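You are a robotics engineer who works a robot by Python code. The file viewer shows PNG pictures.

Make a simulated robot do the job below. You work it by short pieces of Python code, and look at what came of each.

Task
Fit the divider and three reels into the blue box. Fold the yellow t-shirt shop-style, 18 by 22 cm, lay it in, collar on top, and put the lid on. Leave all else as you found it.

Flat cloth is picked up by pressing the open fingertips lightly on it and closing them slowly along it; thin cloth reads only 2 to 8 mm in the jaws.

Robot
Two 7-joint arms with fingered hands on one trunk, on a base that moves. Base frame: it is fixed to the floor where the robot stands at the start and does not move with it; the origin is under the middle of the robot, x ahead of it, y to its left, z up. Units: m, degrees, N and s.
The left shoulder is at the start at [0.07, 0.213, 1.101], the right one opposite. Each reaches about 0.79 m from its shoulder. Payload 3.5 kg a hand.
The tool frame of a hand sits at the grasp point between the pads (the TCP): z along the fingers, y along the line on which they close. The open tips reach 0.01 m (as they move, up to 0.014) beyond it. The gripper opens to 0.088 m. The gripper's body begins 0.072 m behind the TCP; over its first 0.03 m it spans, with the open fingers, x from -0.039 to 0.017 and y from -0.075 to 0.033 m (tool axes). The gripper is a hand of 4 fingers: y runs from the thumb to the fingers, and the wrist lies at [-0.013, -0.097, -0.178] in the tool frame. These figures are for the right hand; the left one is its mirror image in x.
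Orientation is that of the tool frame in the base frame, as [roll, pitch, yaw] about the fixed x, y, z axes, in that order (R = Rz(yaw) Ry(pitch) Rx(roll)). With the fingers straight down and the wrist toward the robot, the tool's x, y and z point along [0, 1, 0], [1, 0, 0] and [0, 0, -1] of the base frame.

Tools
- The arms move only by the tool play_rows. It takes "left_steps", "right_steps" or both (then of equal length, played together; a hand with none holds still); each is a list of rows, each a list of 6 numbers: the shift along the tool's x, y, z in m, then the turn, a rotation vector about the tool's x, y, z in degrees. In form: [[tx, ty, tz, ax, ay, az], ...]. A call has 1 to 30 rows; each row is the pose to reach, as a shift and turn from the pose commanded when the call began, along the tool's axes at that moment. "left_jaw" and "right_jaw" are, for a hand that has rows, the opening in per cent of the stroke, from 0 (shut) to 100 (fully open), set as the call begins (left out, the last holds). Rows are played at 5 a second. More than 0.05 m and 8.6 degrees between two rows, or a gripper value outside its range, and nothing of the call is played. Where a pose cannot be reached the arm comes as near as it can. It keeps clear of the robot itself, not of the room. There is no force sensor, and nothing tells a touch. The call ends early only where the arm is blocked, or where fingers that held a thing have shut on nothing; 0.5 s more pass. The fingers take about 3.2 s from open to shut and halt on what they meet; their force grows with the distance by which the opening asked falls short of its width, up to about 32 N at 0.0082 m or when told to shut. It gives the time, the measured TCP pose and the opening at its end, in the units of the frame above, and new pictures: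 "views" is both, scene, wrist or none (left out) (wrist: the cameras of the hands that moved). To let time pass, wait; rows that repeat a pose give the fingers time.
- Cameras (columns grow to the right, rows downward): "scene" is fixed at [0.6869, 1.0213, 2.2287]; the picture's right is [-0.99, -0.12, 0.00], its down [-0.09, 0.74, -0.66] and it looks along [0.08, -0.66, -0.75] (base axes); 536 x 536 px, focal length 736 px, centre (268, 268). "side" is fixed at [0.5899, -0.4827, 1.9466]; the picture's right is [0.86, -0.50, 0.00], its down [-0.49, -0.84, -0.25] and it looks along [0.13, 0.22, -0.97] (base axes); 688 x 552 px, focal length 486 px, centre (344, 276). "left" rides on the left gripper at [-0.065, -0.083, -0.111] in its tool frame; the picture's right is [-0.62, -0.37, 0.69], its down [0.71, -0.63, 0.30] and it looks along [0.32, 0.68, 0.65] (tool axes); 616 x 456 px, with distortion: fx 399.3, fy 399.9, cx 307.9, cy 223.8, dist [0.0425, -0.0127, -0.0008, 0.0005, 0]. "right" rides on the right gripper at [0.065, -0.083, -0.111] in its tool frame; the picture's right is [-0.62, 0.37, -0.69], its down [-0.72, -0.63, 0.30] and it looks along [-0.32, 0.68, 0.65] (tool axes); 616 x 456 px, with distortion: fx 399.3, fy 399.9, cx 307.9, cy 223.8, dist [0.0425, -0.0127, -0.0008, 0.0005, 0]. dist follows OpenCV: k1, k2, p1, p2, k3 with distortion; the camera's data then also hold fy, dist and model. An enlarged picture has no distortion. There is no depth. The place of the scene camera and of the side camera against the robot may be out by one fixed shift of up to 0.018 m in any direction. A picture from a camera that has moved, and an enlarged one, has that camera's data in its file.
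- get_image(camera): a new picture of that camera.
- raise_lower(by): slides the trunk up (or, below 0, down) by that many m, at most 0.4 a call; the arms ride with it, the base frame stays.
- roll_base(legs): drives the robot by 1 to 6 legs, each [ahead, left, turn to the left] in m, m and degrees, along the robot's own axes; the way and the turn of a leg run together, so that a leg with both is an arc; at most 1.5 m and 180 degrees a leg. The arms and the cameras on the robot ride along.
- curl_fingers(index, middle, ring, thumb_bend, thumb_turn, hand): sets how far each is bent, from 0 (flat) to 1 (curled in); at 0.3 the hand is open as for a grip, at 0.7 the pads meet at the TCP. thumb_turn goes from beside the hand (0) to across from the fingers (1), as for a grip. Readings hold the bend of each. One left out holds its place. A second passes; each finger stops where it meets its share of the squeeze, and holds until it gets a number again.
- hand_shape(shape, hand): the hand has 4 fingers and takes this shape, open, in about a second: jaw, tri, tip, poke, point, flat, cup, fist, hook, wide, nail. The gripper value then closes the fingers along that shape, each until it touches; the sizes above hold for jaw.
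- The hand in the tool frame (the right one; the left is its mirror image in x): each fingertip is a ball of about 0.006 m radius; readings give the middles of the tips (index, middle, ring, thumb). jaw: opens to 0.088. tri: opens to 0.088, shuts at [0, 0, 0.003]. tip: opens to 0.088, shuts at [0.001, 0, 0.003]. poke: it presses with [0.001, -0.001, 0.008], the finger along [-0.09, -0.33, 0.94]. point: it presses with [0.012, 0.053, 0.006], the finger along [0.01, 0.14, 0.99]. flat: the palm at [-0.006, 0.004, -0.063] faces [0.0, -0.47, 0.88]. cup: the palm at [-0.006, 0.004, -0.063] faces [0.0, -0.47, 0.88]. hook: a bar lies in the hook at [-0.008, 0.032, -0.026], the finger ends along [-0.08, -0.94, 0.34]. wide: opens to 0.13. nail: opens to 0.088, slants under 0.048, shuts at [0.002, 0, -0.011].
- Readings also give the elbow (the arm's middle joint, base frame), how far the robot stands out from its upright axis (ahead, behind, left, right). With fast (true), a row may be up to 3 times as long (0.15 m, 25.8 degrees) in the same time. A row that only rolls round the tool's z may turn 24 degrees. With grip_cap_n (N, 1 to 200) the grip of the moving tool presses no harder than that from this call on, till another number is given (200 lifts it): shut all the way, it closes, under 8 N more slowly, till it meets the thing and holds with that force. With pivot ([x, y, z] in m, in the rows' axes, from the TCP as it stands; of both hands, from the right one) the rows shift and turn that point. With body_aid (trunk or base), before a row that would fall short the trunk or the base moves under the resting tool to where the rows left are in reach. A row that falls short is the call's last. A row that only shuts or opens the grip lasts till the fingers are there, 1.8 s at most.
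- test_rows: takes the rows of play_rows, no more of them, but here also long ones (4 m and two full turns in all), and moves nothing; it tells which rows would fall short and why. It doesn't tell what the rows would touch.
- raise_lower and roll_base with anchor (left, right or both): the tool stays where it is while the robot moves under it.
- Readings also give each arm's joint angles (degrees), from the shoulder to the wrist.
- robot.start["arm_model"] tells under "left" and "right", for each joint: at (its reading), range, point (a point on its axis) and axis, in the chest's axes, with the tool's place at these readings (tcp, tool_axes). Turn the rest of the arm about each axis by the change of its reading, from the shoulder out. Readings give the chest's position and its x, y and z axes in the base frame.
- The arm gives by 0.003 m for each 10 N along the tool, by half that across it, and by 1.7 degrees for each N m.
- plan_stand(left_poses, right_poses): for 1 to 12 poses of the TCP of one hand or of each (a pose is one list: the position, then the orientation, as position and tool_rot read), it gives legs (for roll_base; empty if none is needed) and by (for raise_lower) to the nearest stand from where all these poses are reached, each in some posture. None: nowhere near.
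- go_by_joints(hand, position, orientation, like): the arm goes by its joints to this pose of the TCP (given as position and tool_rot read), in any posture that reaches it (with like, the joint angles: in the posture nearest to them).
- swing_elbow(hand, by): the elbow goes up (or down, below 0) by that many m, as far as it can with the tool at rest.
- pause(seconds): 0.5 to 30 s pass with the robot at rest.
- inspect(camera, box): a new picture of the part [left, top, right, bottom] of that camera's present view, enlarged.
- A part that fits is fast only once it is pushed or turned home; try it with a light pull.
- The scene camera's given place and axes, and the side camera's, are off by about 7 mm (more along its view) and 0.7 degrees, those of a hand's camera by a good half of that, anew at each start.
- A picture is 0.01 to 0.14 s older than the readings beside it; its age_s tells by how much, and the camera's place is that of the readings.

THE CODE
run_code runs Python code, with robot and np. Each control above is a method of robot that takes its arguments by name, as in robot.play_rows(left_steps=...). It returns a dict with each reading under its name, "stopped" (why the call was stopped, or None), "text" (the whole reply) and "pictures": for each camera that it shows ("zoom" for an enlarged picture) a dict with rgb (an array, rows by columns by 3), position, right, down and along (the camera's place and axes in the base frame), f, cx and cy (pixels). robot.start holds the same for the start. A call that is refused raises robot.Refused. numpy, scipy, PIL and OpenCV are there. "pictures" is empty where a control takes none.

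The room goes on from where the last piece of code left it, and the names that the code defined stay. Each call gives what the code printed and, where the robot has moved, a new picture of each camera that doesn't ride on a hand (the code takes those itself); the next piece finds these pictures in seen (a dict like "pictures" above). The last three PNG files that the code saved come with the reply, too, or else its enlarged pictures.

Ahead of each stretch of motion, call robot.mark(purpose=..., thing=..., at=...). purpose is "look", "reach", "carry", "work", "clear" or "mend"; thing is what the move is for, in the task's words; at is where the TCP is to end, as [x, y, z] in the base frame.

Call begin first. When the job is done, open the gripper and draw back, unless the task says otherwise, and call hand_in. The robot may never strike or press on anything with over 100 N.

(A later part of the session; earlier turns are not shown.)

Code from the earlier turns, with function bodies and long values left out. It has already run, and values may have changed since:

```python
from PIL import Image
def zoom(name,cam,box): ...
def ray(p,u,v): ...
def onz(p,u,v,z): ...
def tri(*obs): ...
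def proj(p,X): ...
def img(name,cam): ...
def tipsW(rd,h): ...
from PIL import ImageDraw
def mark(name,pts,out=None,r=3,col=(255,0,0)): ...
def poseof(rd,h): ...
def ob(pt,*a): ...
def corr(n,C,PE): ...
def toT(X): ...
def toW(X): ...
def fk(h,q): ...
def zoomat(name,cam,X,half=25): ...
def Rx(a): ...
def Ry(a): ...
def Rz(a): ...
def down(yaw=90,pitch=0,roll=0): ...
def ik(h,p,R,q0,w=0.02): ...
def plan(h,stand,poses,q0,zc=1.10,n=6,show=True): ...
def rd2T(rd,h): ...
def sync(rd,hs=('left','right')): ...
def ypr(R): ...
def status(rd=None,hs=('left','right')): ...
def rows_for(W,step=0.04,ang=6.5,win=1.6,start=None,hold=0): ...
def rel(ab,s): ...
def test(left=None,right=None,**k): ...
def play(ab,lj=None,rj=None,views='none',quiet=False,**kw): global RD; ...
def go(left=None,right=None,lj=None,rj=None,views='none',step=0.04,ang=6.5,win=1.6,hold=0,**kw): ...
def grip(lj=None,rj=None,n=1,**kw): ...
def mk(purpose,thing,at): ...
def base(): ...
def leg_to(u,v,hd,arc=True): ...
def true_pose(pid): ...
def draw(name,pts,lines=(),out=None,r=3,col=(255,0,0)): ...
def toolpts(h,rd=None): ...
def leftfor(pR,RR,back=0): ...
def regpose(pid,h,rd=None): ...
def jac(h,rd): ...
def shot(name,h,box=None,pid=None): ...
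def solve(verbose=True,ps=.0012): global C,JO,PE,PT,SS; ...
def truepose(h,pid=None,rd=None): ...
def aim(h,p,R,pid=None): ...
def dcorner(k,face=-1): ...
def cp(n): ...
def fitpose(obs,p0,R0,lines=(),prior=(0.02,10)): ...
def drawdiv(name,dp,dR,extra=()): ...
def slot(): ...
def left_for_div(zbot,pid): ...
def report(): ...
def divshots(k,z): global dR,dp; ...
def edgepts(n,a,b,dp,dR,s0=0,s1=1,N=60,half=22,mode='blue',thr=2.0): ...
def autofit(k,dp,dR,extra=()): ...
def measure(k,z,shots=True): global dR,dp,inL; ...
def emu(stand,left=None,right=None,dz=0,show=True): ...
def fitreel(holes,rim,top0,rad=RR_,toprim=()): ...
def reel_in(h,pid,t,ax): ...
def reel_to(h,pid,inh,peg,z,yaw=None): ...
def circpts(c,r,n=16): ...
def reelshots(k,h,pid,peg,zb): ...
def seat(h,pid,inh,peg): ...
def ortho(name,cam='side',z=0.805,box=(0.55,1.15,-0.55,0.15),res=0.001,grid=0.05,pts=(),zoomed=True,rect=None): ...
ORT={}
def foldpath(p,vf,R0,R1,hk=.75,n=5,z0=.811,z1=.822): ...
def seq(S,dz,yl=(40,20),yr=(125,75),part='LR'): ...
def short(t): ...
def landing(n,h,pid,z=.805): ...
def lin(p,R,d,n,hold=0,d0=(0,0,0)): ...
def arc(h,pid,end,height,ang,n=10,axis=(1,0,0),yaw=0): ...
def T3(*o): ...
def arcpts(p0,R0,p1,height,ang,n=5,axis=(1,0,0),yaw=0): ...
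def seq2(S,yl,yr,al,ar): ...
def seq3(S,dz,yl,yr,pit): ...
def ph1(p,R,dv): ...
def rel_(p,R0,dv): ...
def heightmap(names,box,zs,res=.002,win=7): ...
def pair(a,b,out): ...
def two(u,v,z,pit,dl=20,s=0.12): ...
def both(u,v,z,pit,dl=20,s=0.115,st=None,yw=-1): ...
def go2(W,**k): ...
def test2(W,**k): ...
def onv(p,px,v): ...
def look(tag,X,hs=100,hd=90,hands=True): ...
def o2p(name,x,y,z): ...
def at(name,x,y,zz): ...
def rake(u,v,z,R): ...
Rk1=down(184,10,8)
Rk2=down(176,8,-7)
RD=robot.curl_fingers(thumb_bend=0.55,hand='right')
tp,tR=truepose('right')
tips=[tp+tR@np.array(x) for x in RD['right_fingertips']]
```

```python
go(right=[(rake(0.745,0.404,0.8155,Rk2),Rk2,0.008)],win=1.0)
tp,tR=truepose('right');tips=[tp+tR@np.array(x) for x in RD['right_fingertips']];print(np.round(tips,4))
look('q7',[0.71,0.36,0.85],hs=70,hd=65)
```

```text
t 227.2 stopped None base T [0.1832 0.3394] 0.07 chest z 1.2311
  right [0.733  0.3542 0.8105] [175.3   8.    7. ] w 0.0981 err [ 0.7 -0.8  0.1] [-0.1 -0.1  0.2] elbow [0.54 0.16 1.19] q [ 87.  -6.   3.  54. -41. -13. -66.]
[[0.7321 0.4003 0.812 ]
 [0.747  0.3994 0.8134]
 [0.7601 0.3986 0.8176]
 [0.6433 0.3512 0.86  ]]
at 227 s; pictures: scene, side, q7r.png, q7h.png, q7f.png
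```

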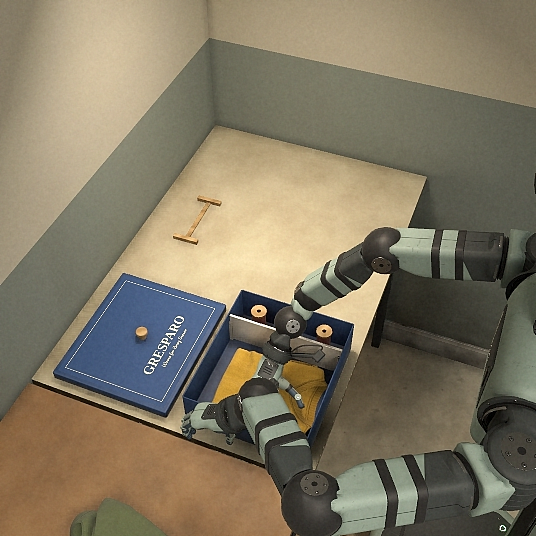

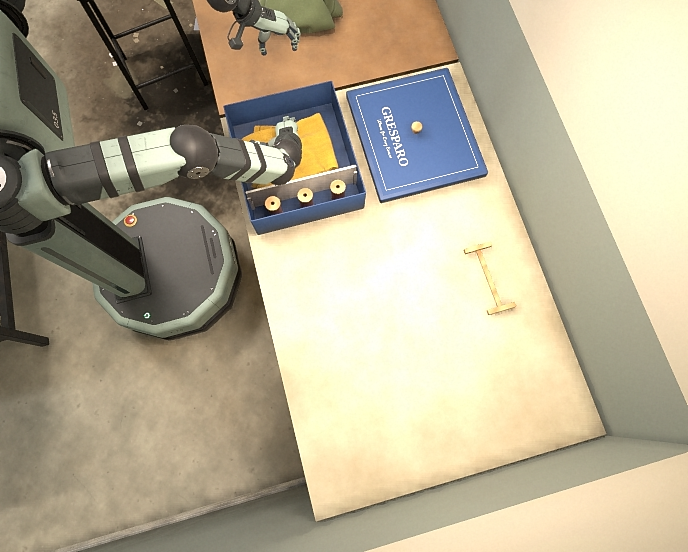

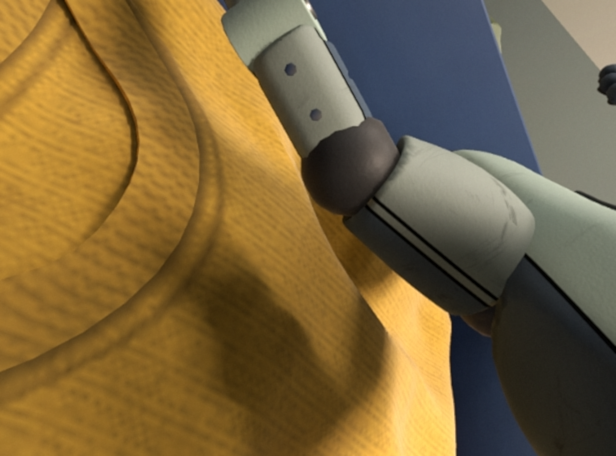

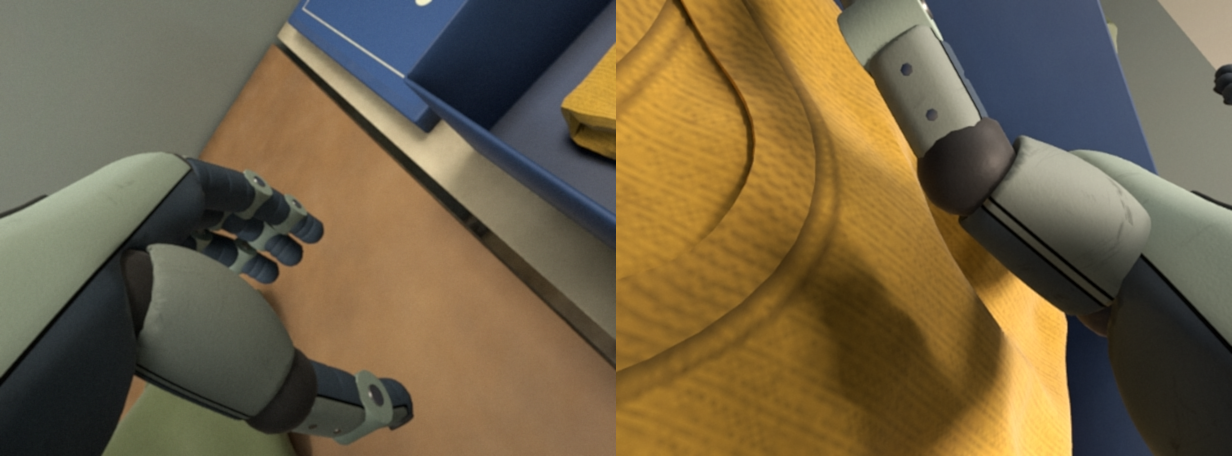

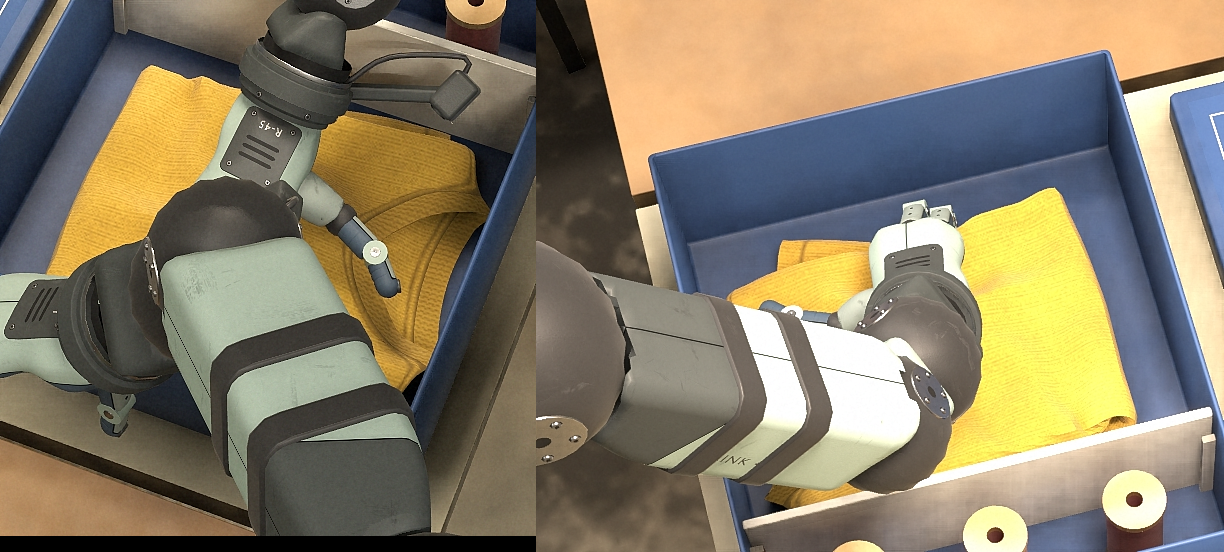

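```python
RD=robot.curl_fingers(thumb_bend=1.0,hand='right');print(RD['right_fingertips'],RD['right_bend'])
Rk1=down(184,10,7)
go(right=[(rake(0.745,0.420,0.818,Rk2),Rk2,0.012),(rake(0.735,0.428,0.838,Rk2),Rk2,0.02),(rake(0.70,0.432,0.84,down(180,9,0)),down(180,9,0),0.025)],win=1.0)
print(RD['right_fingertips'],RD['right_bend'])
tp,tR=truepose('right');tips=[tp+tR@np.array(x) for x in RD['right_fingertips']];print(np.round(tips,4))
p=rake(0.672,0.432,0.8155,Rk1);print('thumb at corner pose',p+Rk1@np.array(RD['right_fingertips'][3]))
look('q8',[0.71,0.36,0.85],hs=70,hd=65)
```

```text
[[0.0053, 0.0499, 0.002], [-0.0097, 0.0503, 0.0025], [-0.0232, 0.0511, 0.0001], [0.0407, 0.0375, -0.047]] [0.3, 0.3, 0.3, 0.99, 0.22]
t 230.0 stopped None base T [0.1832 0.3394] 0.07 chest z 1.2311
  right [0.6923 0.3806 0.8353] [180.    9.    0.1] w 0.0389 err [ 1.3 -1.5  0.2] [-0.  -0.1 -0. ] elbow [0.54 0.17 1.21] q [ 92.  -8.   4.  61. -44. -17. -64.]
[[0.0053, 0.0499, 0.002], [-0.0097, 0.0503, 0.0025], [-0.0232, 0.0511, 0.0001], [0.0318, 0.0344, -0.042]] [0.3, 0.3, 0.3, 1.0, 0.22]
[[0.6882 0.4271 0.8387]
 [0.7032 0.4274 0.8383]
 [0.7167 0.4277 0.8409]
 [0.6613 0.4051 0.8796]]
thumb at corner pose [0.6387 0.4056 0.8617]
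at 230 s; pictures: scene, side, q8r.png, q8h.png, q8f.png
```

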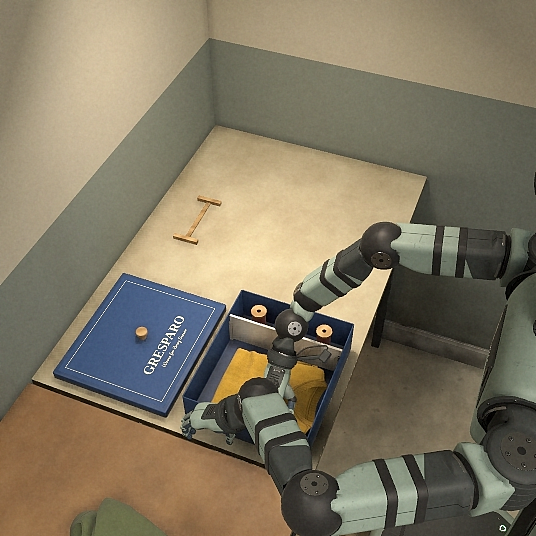

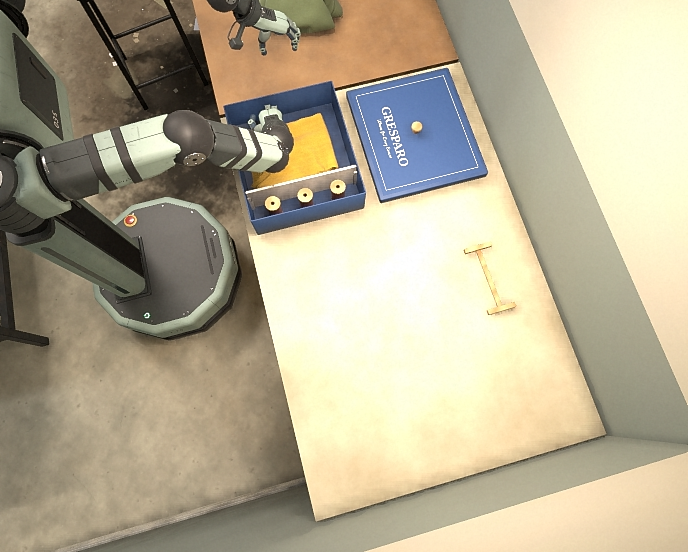

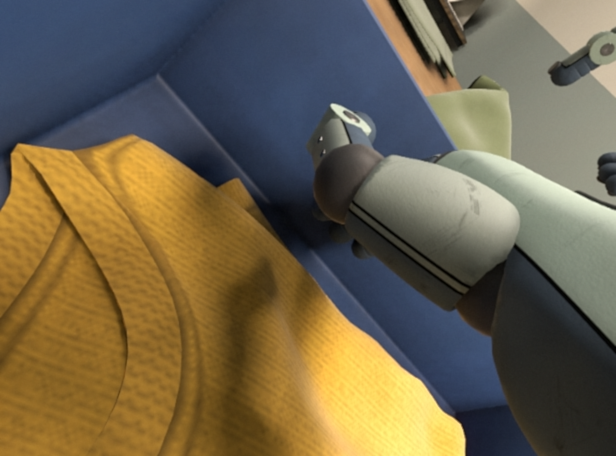

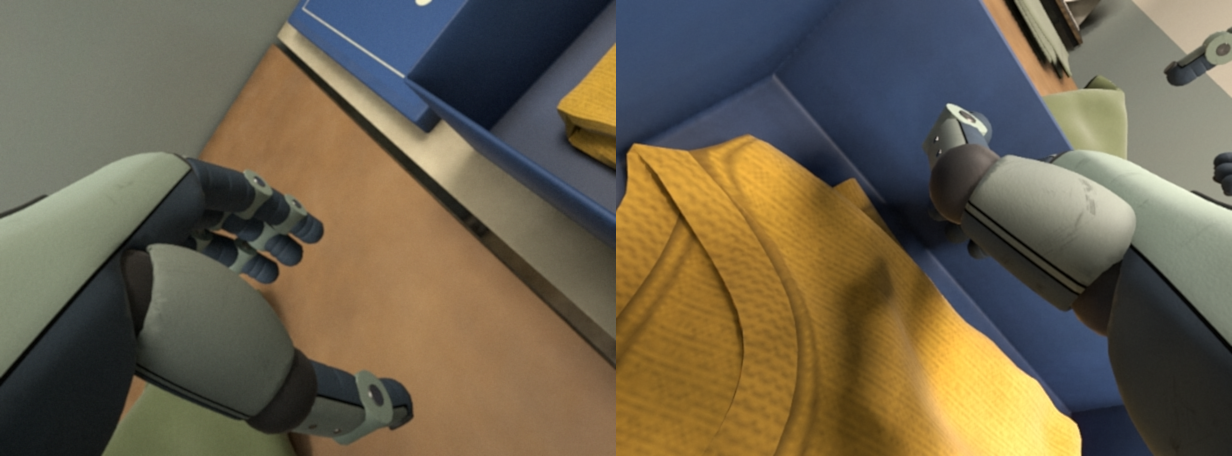

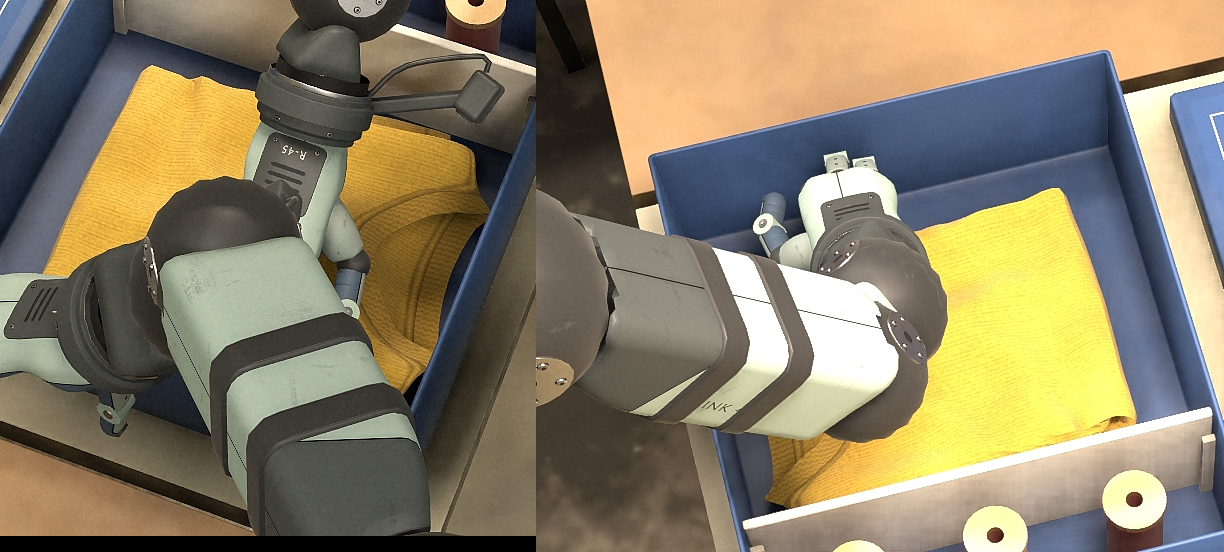

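```python
print('corner',toT(onz(cp('q8r'),238,178,0.822)).round(4))
Rk1=down(187,10,8)
p=rake(0.668,0.4325,0.8155,Rk1);print('cam',p+Rk1@np.array([0.065,-0.083,-0.111]))
mk('mend','yellow t-shirt edge',tuple(rake(0.668,0.402,0.8155,Rk1)))
Wk=[(rake(0.670,0.4325,0.832,Rk1),Rk1,0.02),(p,Rk1,0.012),(rake(0.668,0.402,0.8155,Rk1),Rk1,0.008)]
test(right=Wk,win=1.0)
go(right=Wk,win=1.0)
tp,tR=truepose('right');tips=[tp+tR@np.array(x) for x in RD['right_fingertips']];print(np.round(tips,4))
look('q9',[0.71,0.34,0.85],hs=70,hd=65)
```

```text
corner [0.6531 0.4165 0.822 ]
cam [0.6296 0.2743 0.9137]
8 rows; every row is in reach
right fingertips at the last pose, as now bent (base frame): [[0.734, 0.22, 0.818], [0.749, 0.218, 0.815], [0.762, 0.217, 0.816], [0.711, 0.2, 0.862]]
t 232.7 stopped None base T [0.1832 0.3394] 0.07 chest z 1.2311
  right [0.6654 0.3502 0.8104] [-171.4   10.    -7.7] w 0.0385 err [-0.3 -1.1 -0.6] [-0.1 -0.2  0.2] elbow [0.54 0.14 1.16] q [ 82.  -3.   6.  48. -51. -35. -62.]
[[0.6544 0.3956 0.815 ]
 [0.669  0.3982 0.8126]
 [0.6825 0.4004 0.8133]
 [0.6369 0.3699 0.8588]]
at 233 s; pictures: scene, side, q9r.png, q9h.png, q9f.png
```

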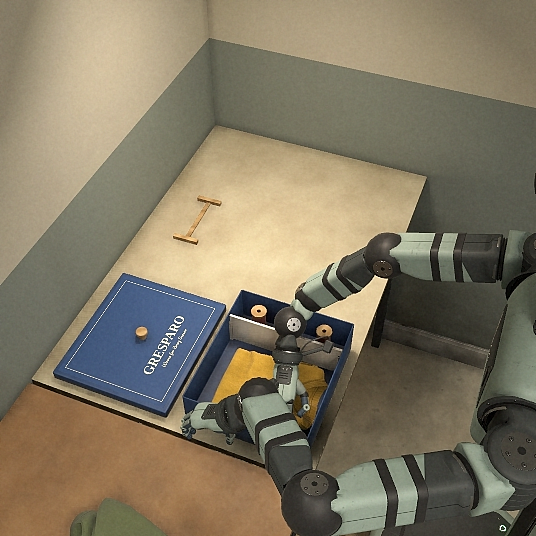

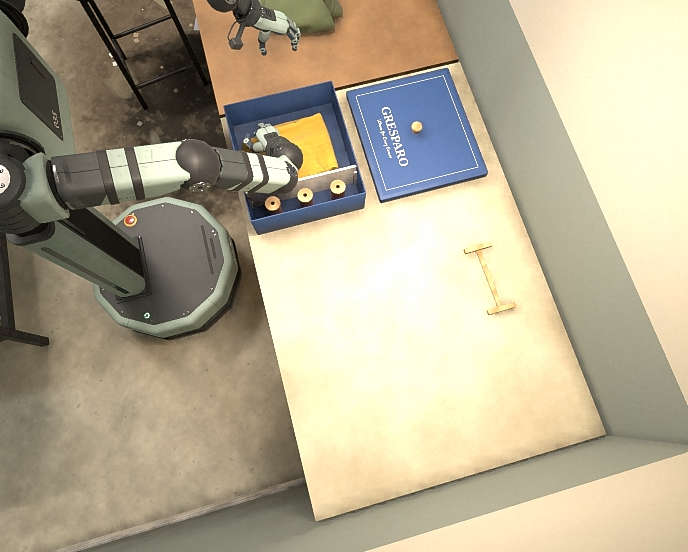

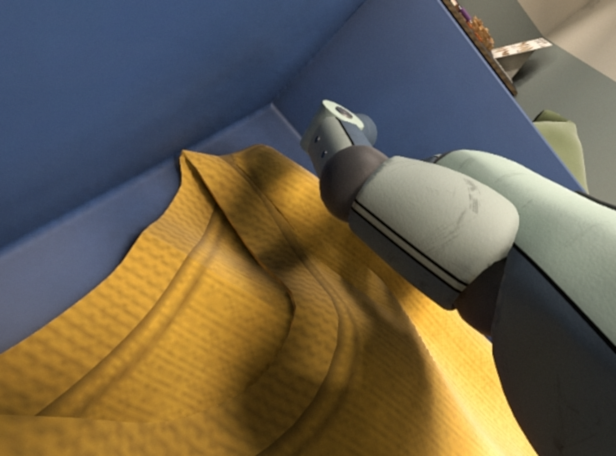

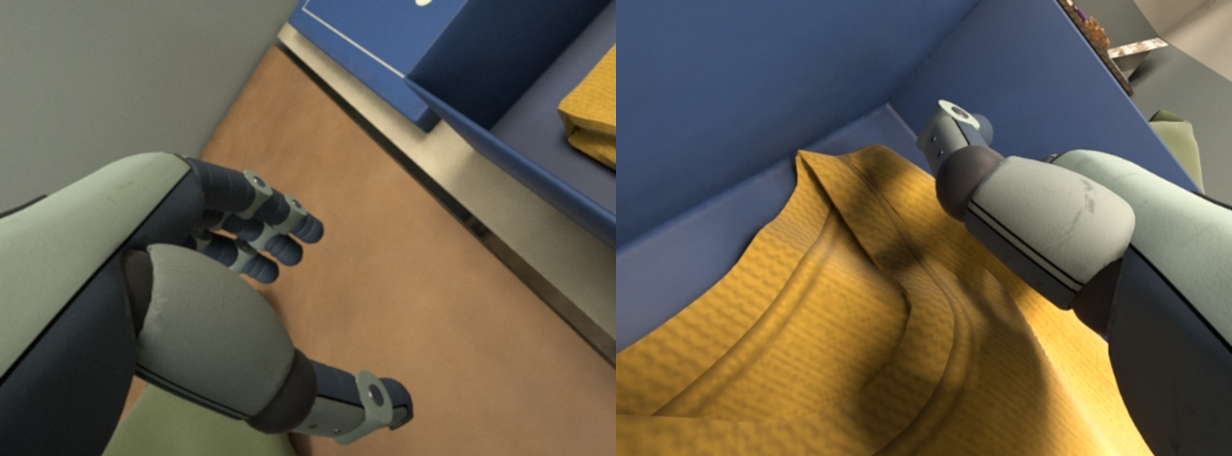

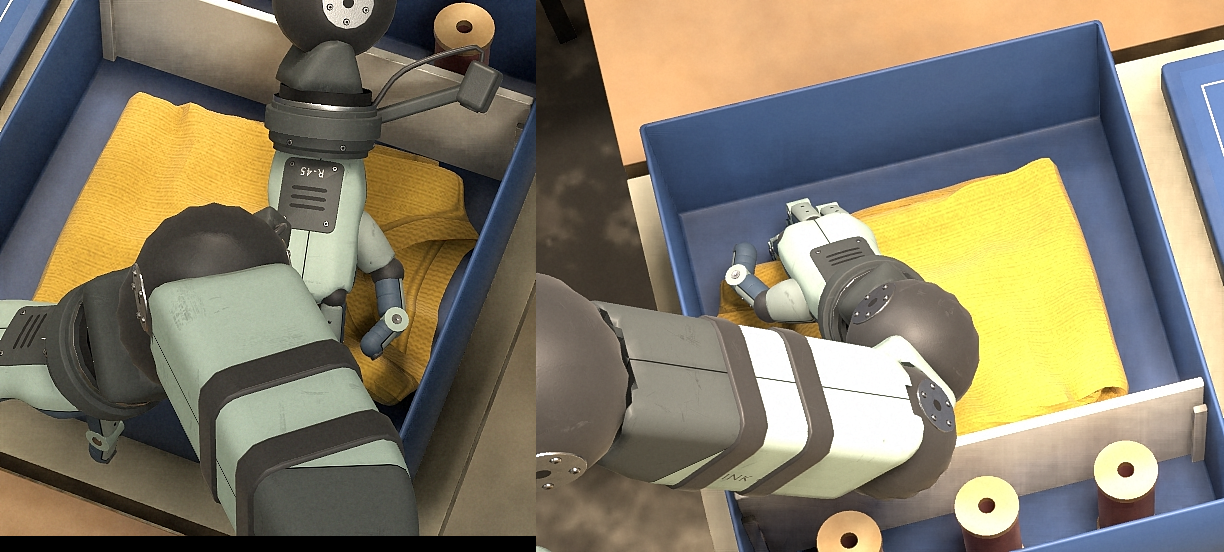

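```python
mk('clear','yellow t-shirt edge',(0.68,0.36,0.93))
Ru=down(178,10,3)
go(right=[(rake(0.668,0.419,0.819,Rk1),Rk1,0.012),(rake(0.672,0.424,0.85,Rk1),Rk1,0.025),(rake(0.685,0.415,0.935,Ru),Ru)],win=1.0)
look('r1',[0.71,0.34,0.85],hs=70,hd=65)
```

```text
t 234.4 stopped None base T [0.1832 0.3394] 0.07 chest z 1.2311
  right [0.674  0.3637 0.9297] [178.5   9.9  -2.8] w 0.0381 err [-0.5 -1.8 -0. ] [-0.1 -0.2 -0. ] elbow [0.54 0.16 1.31] q [111.  -7.   2.  81. -49. -16. -60.]
at 234 s; pictures: scene, side, r1r.png, r1h.png, r1f.png
```

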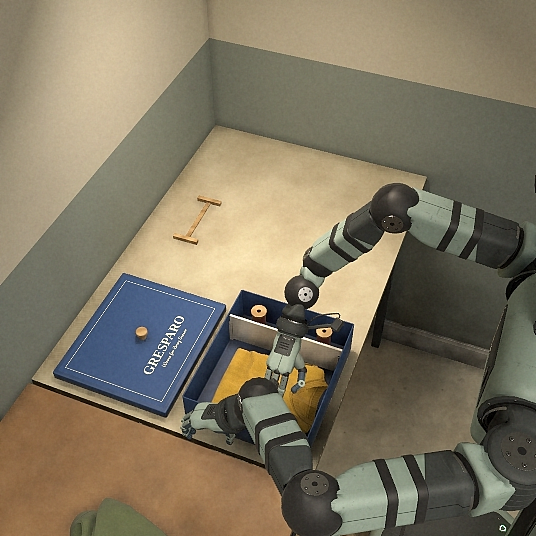

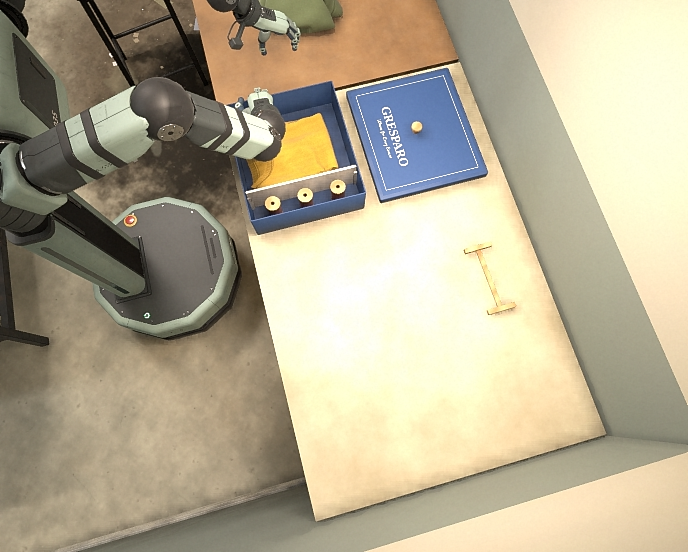

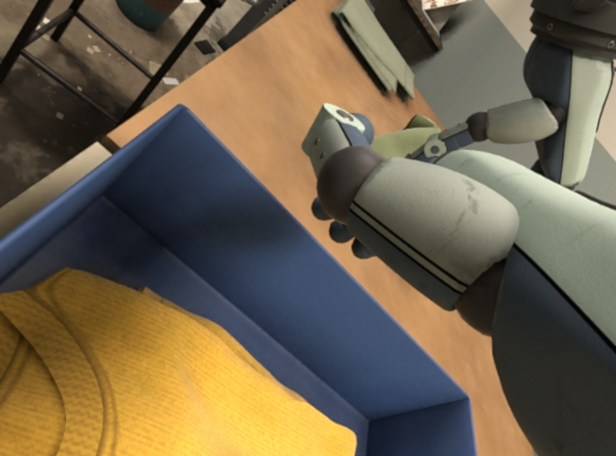

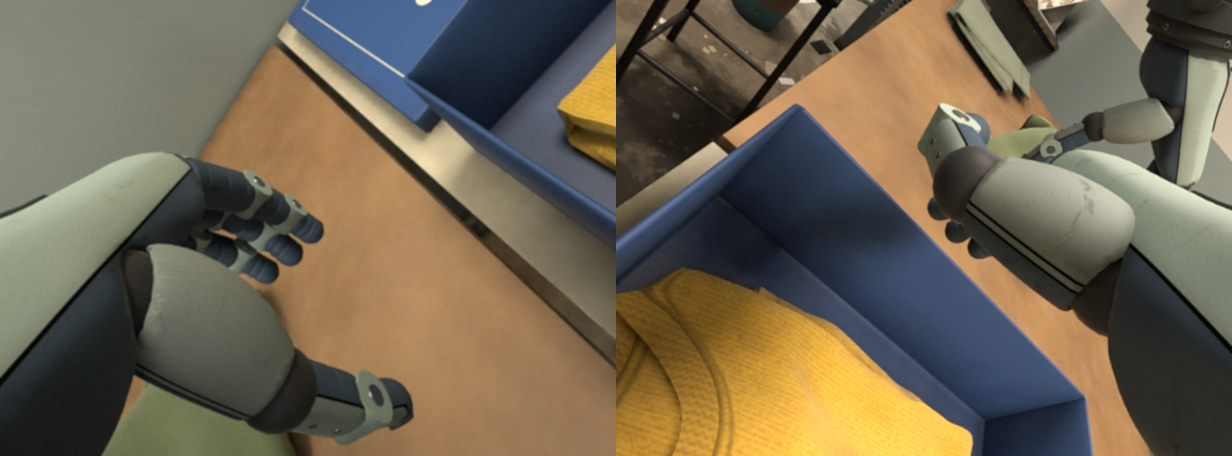

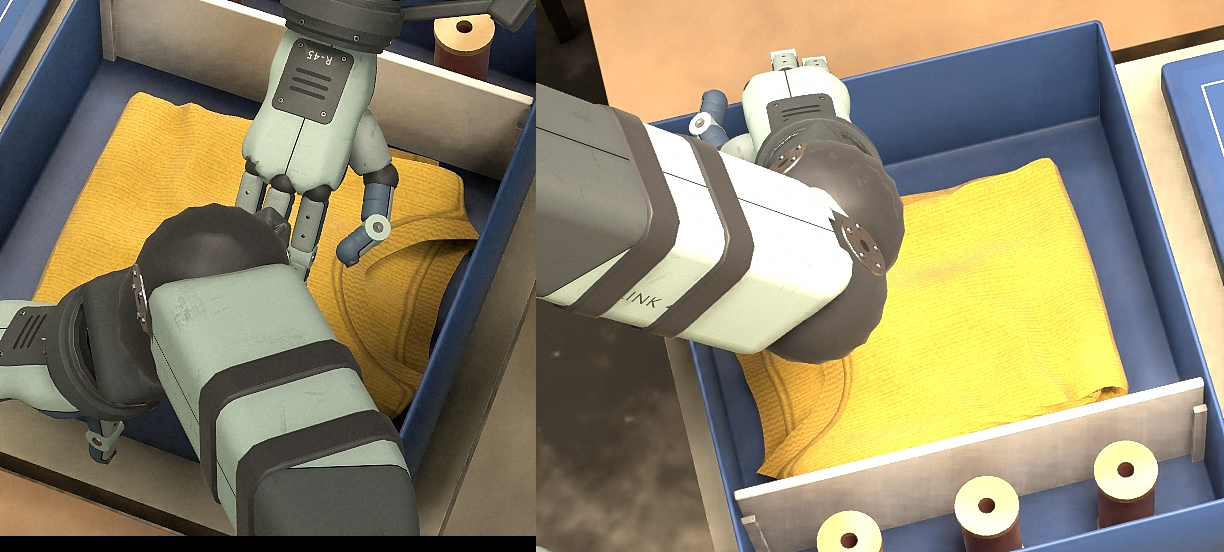

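```python
shot('r2','right',box=[40,230,380,456],pid='r1r')
zoomat('r3','scene',toW([0.68,0.235,0.82]),half=32)
p=cp('r1r')
for nm,px,z in (('shL',(68,269),.8143),('hem',(146,288),.823),('a',(190,313),.824),('b',(218,326),.822),('c',(245,350),.822),('d',(290,390),.825),('e',(330,420),.828),('fold',(355,432),.828)): print(nm,toT(onz(p,*px,z)).round(4))
pair('r2','r3','r23')
```

```text
shL [0.6161 0.3856 0.8143]
hem [0.6517 0.3986 0.823 ]
a [0.6809 0.4028 0.824 ]
b [0.7016 0.4094 0.822 ]
c [0.726  0.4082 0.822 ]
d [0.7675 0.4041 0.825 ]
e [0.8056 0.4036 0.828 ]
fold [0.8324 0.4091 0.828 ]
at 234 s; pictures: r2.png, r3.png, r23.png
```

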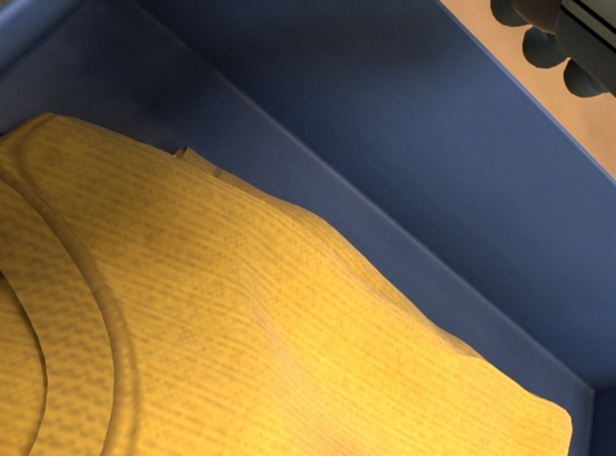

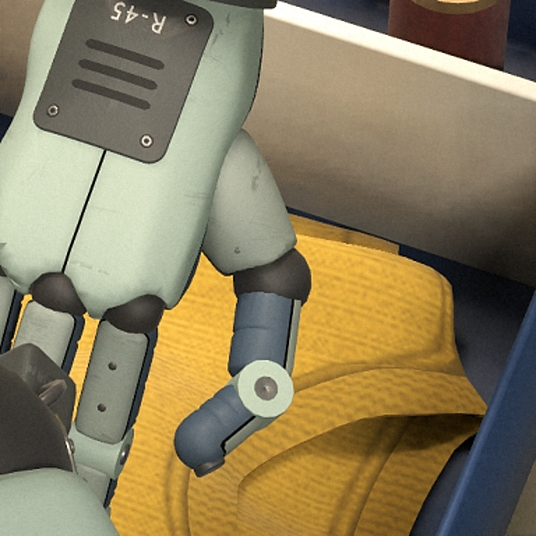

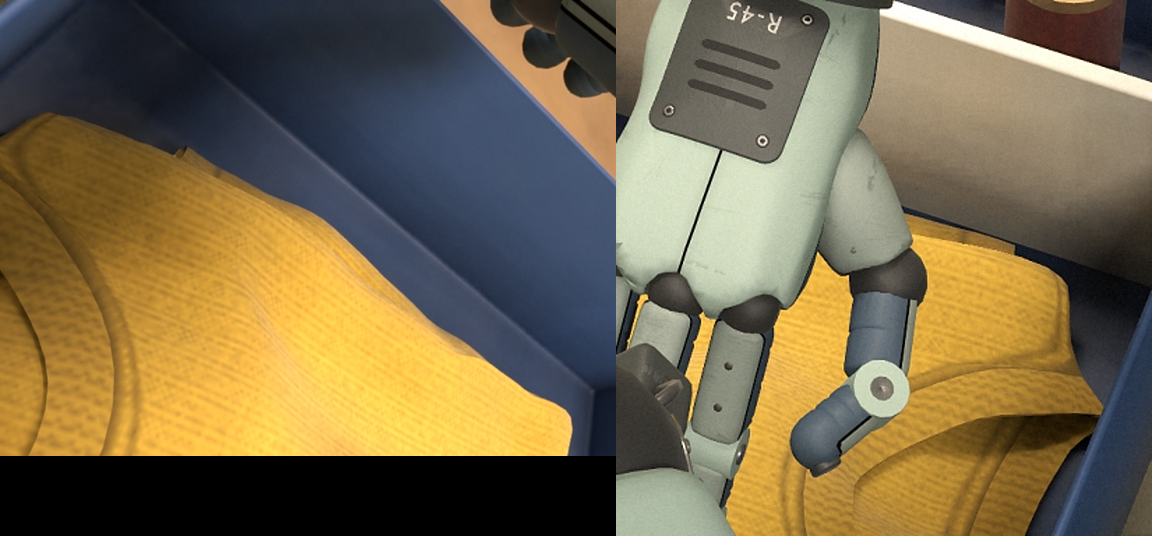

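```python
mk('clear','yellow t-shirt',(0.645,0.10,1.0))
Rw=[((0.668,0.30,0.975),down(160,9,2)),((0.645,0.10,1.0),down(122,8,0))]
test(right=Rw)
go(right=Rw,rj=80)
ortho('r5','side',z=0.824,box=(0.57,0.89,0.17,0.47),res=0.0005)
ortho('r6','scene',z=0.824,box=(0.57,0.89,0.17,0.47),res=0.0005)
shot('r8','right');pair('r5','r6','r56')
```

```text
11 rows; every row is in reach
right fingertips at the last pose, as now bent (base frame): [[0.695, -0.049, 1.004], [0.7, -0.063, 1.003], [0.704, -0.075, 1.007], [0.667, -0.029, 1.045]]
t 237.6 stopped None base T [0.1832 0.3394] 0.07 chest z 1.2314
  right [0.6453 0.099  0.9998] [122.2   8.1   0.1] w 0.0716 err [ 0.3 -1.  -0.2] [-0.  -0.1  0.2] elbow [0.46 0.04 1.43] q [140.  15. -24. 125. -43.  12. -59.]
at 238 s; pictures: scene, side, r6.png, r8.png, r56.png
```

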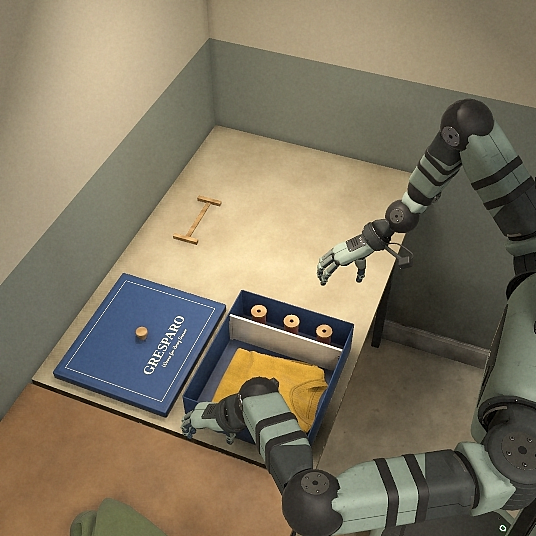

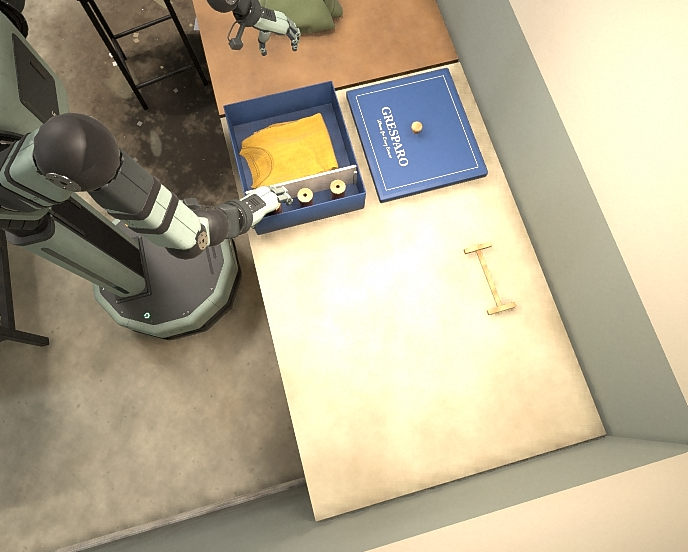

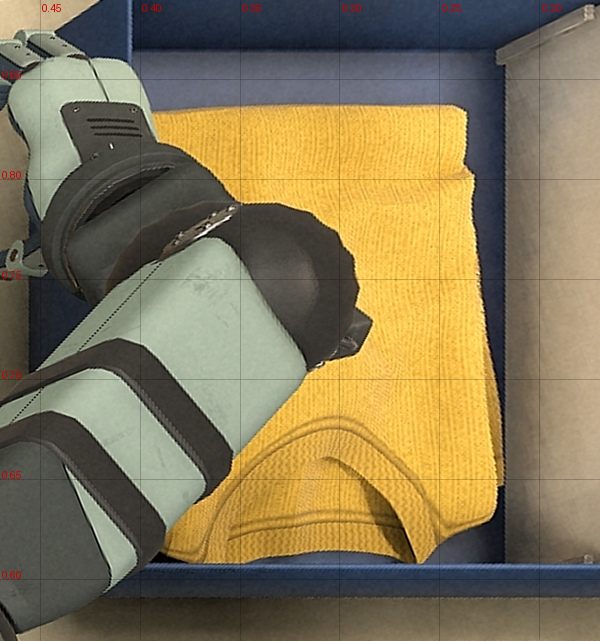

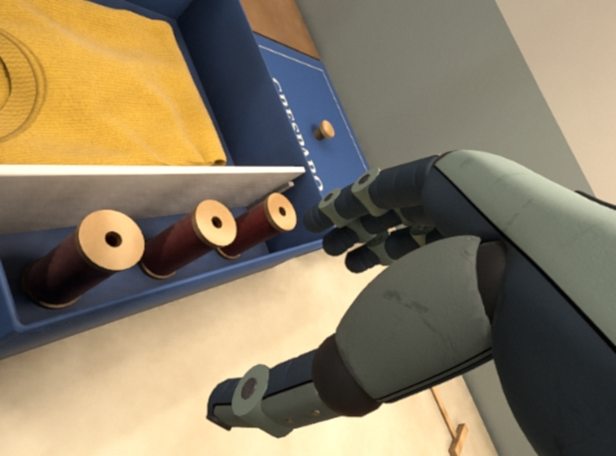

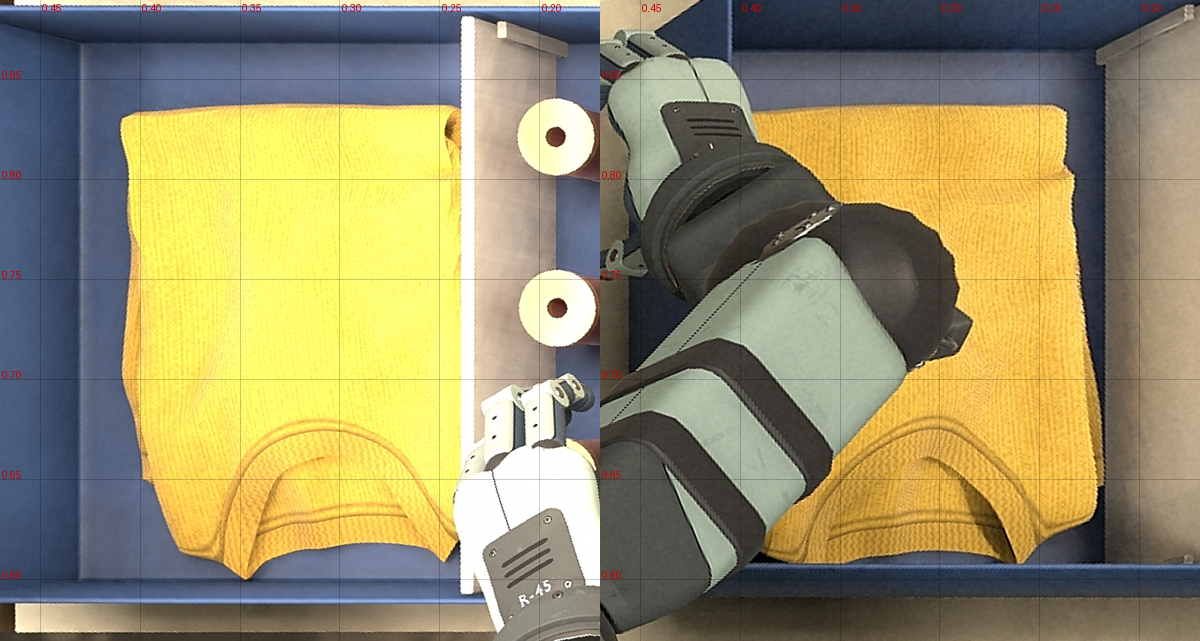

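```python
mk('reach','lid',(1.012,0.293,0.955))
RD=robot.hand_shape(shape='tri',hand='left');print(RD['left_fingertips'],RD['left_bend'])
RD=robot.roll_base(legs=[leg_to(0.42,0.11,0)]);sync(RD);print(RD['stopped']);status();print(RD['left_fingertips'],RD['left_bend'])
shot('s1','left')
```

```text
[[-0.0072, 0.0475, 0.0025], [0.007, 0.0488, 0.0031], [0.0203, -0.0057, -0.044], [-0.0013, -0.05, 0.0006]] [0.31, 0.3, 0.93, 0.34, 0.97]
None
t 241.3 stopped None base T [0.4153 0.1139] 0.37 chest z 1.2311
  left [0.9973 0.2965 0.9537] [88.2 -0.1  0. ] w 0.082 err [0. 0. 0.] [0. 0. 0.] elbow [0.73 0.49 1.25] q [ 96.  39.  74.  95.  53.  26. -42.]
  right [ 0.8775 -0.1275  0.9993] [122.3   8.1   0.1] w 0.0716 err [0. 0. 0.] [0. 0. 0.] elbow [ 0.69 -0.19  1.43] q [139.  15. -24. 125. -43.  12. -59.]
[[-0.0072, 0.0475, 0.0025], [0.0068, 0.0501, 0.004], [0.0205, -0.0063, -0.0461], [-0.0013, -0.05, 0.0006]] [0.31, 0.3, 0.95, 0.34, 0.97]
at 242 s; pictures: scene, side, s1.png
```

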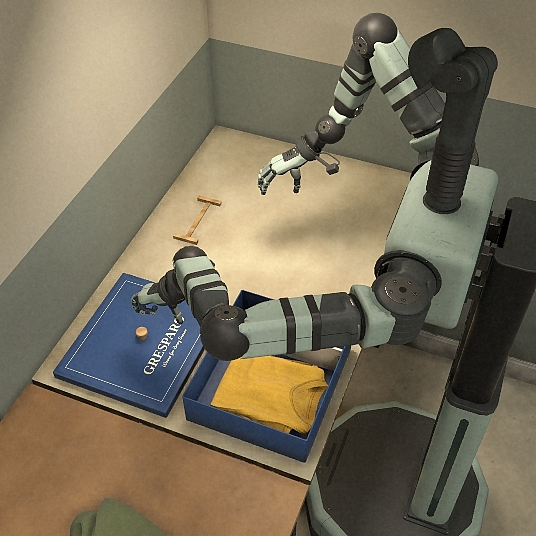

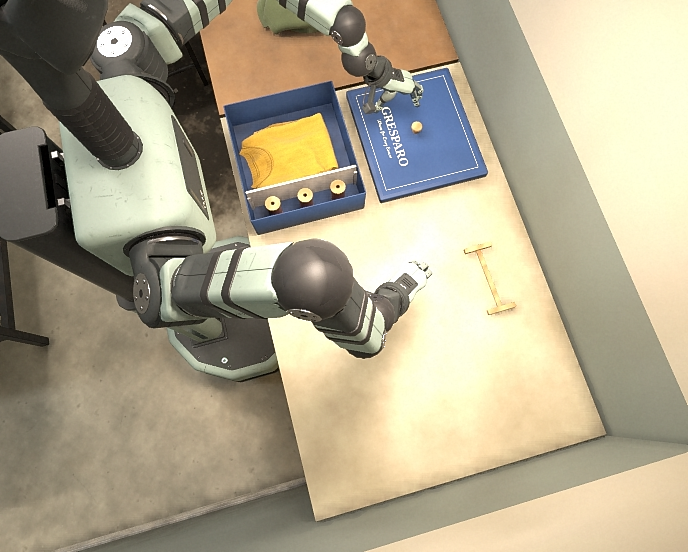

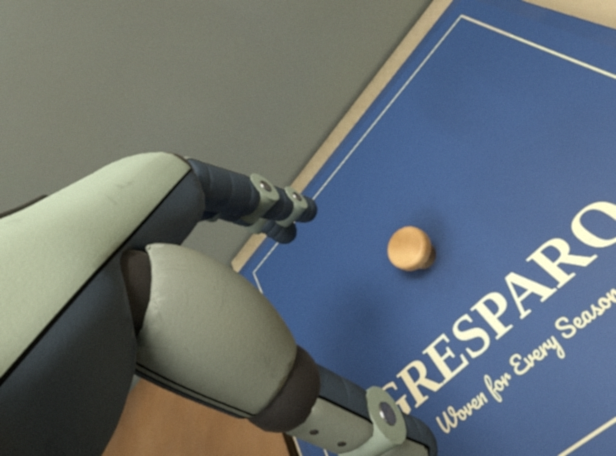

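```python
def tiles(name,items,half=0.015,res=0.0001,cols=4):
    "items: (cam,(u,v,z)); ortho tiles centred on each point, 5 mm ticks"
    T=[]
    for k,(cam,X) in enumerate(items):
        nm='%s_%d'%(name,k);zoomat(nm+'_raw',cam,toW(X),half=14 if cam=='side' else 16)
        ortho(nm,cam,z=X[2],box=(X[0]-half,X[0]+half,X[1]-half,X[1]+half),res=res,zoomed=False,grid=1)
        im=Image.fromarray(ORT[nm][0]).resize((300,300));d=ImageDraw.Draw(im,'RGBA')
        d.line([(150,0),(150,300)],fill=(255,0,0,110));d.line([(0,150),(300,150)],fill=(255,0,0,110))
        for t in range(0,301,10):
            l=5 if t%50==0 else 2;d.line([(t,150-l),(t,150+l)],fill=(255,0,0,160));d.line([(150-l,t),(150+l,t)],fill=(255,0,0,160))
        d.text((3,3),'%s %.4f %.4f'%(cam,X[0],X[1]),fill=(255,0,0));T.append(im)
    o=Image.new('RGB',(300*cols,300*int(np.ceil(len(T)/cols))))
    for k,im in enumerate(T): o.paste(im,(300*(k%cols),300*(k//cols)))
    o.save(name+'.png')
BC=[(0.874,0.445,0.896),(0.874,0.128,0.896),(0.596,0.445,0.896),(0.596,0.128,0.896)]
tiles('t1',[('side',X) for X in BC]+[('scene',X) for X in BC])
LC=[(1.202,0.4535,0.824),(1.202,0.1315,0.824),(0.918,0.4535,0.824),(0.918,0.1315,0.824)]
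tiles('t2',[('side',X) for X in LC]+[('scene',X) for X in LC])
Image.open('t1.png').save('t1.png');Image.open('t2.png').save('t2.png')
```

```text
at 243 s; pictures: t2_7.png, t1.png, t2.png
```

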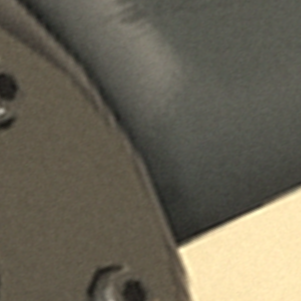

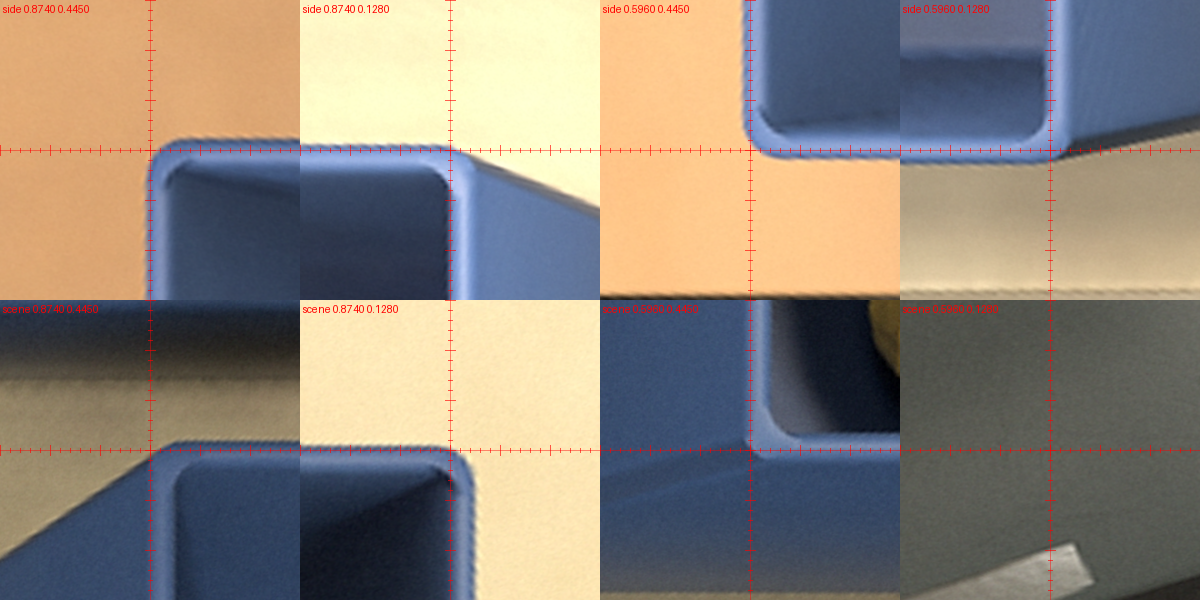

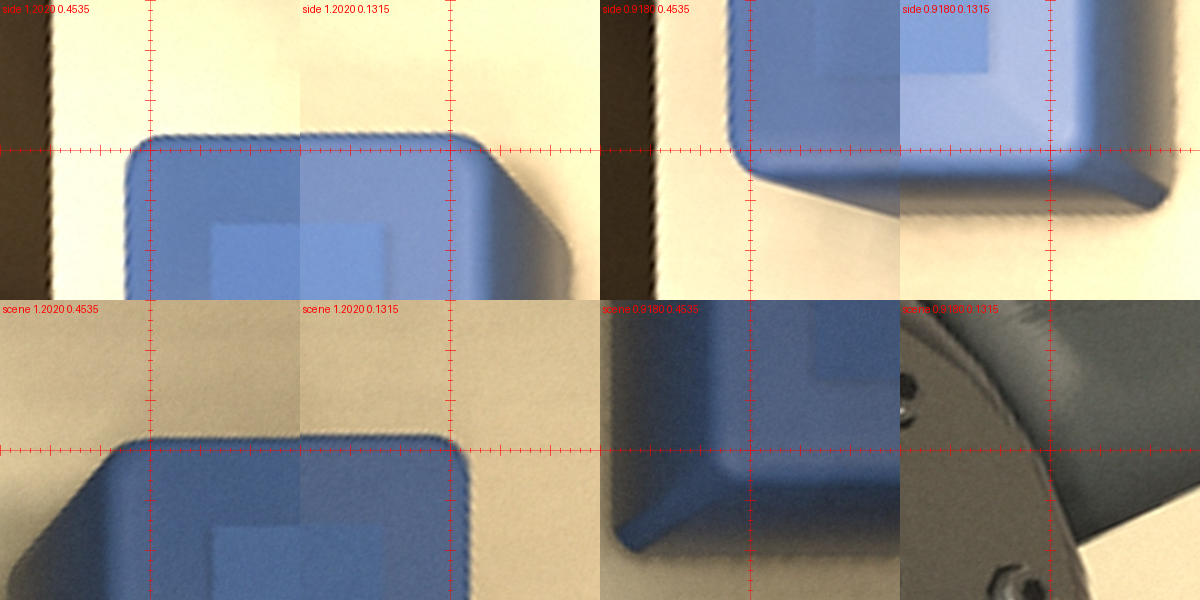

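```python
WL=[toT(PT[k]) for k in('l1','l2','l3','l4')]
tiles('t3',[('side',X) for X in WL]+[('scene',X) for X in WL])
shot('s2','left',box=[367,216,453,280],pid='s1')
shot('s3','left',box=[421,0,501,60],pid='s1')
shot('s4','left',box=[220,240,300,300],pid='s1')
draw('s2',[toW([1.0595+0.0143*np.cos(a),0.2928+0.0143*np.sin(a),0.8445]) for a in np.linspace(0,6.283,24)],r=2)
draw('s3',[PT['l3']]);draw('s4',[PT['l2']])
pair('s2','s3','s23');pair('s23','s4','s234');Image.open('t3.png').save('t3.png')
```

```text
at 243 s; pictures: s23.png, s234.png, t3.png
```

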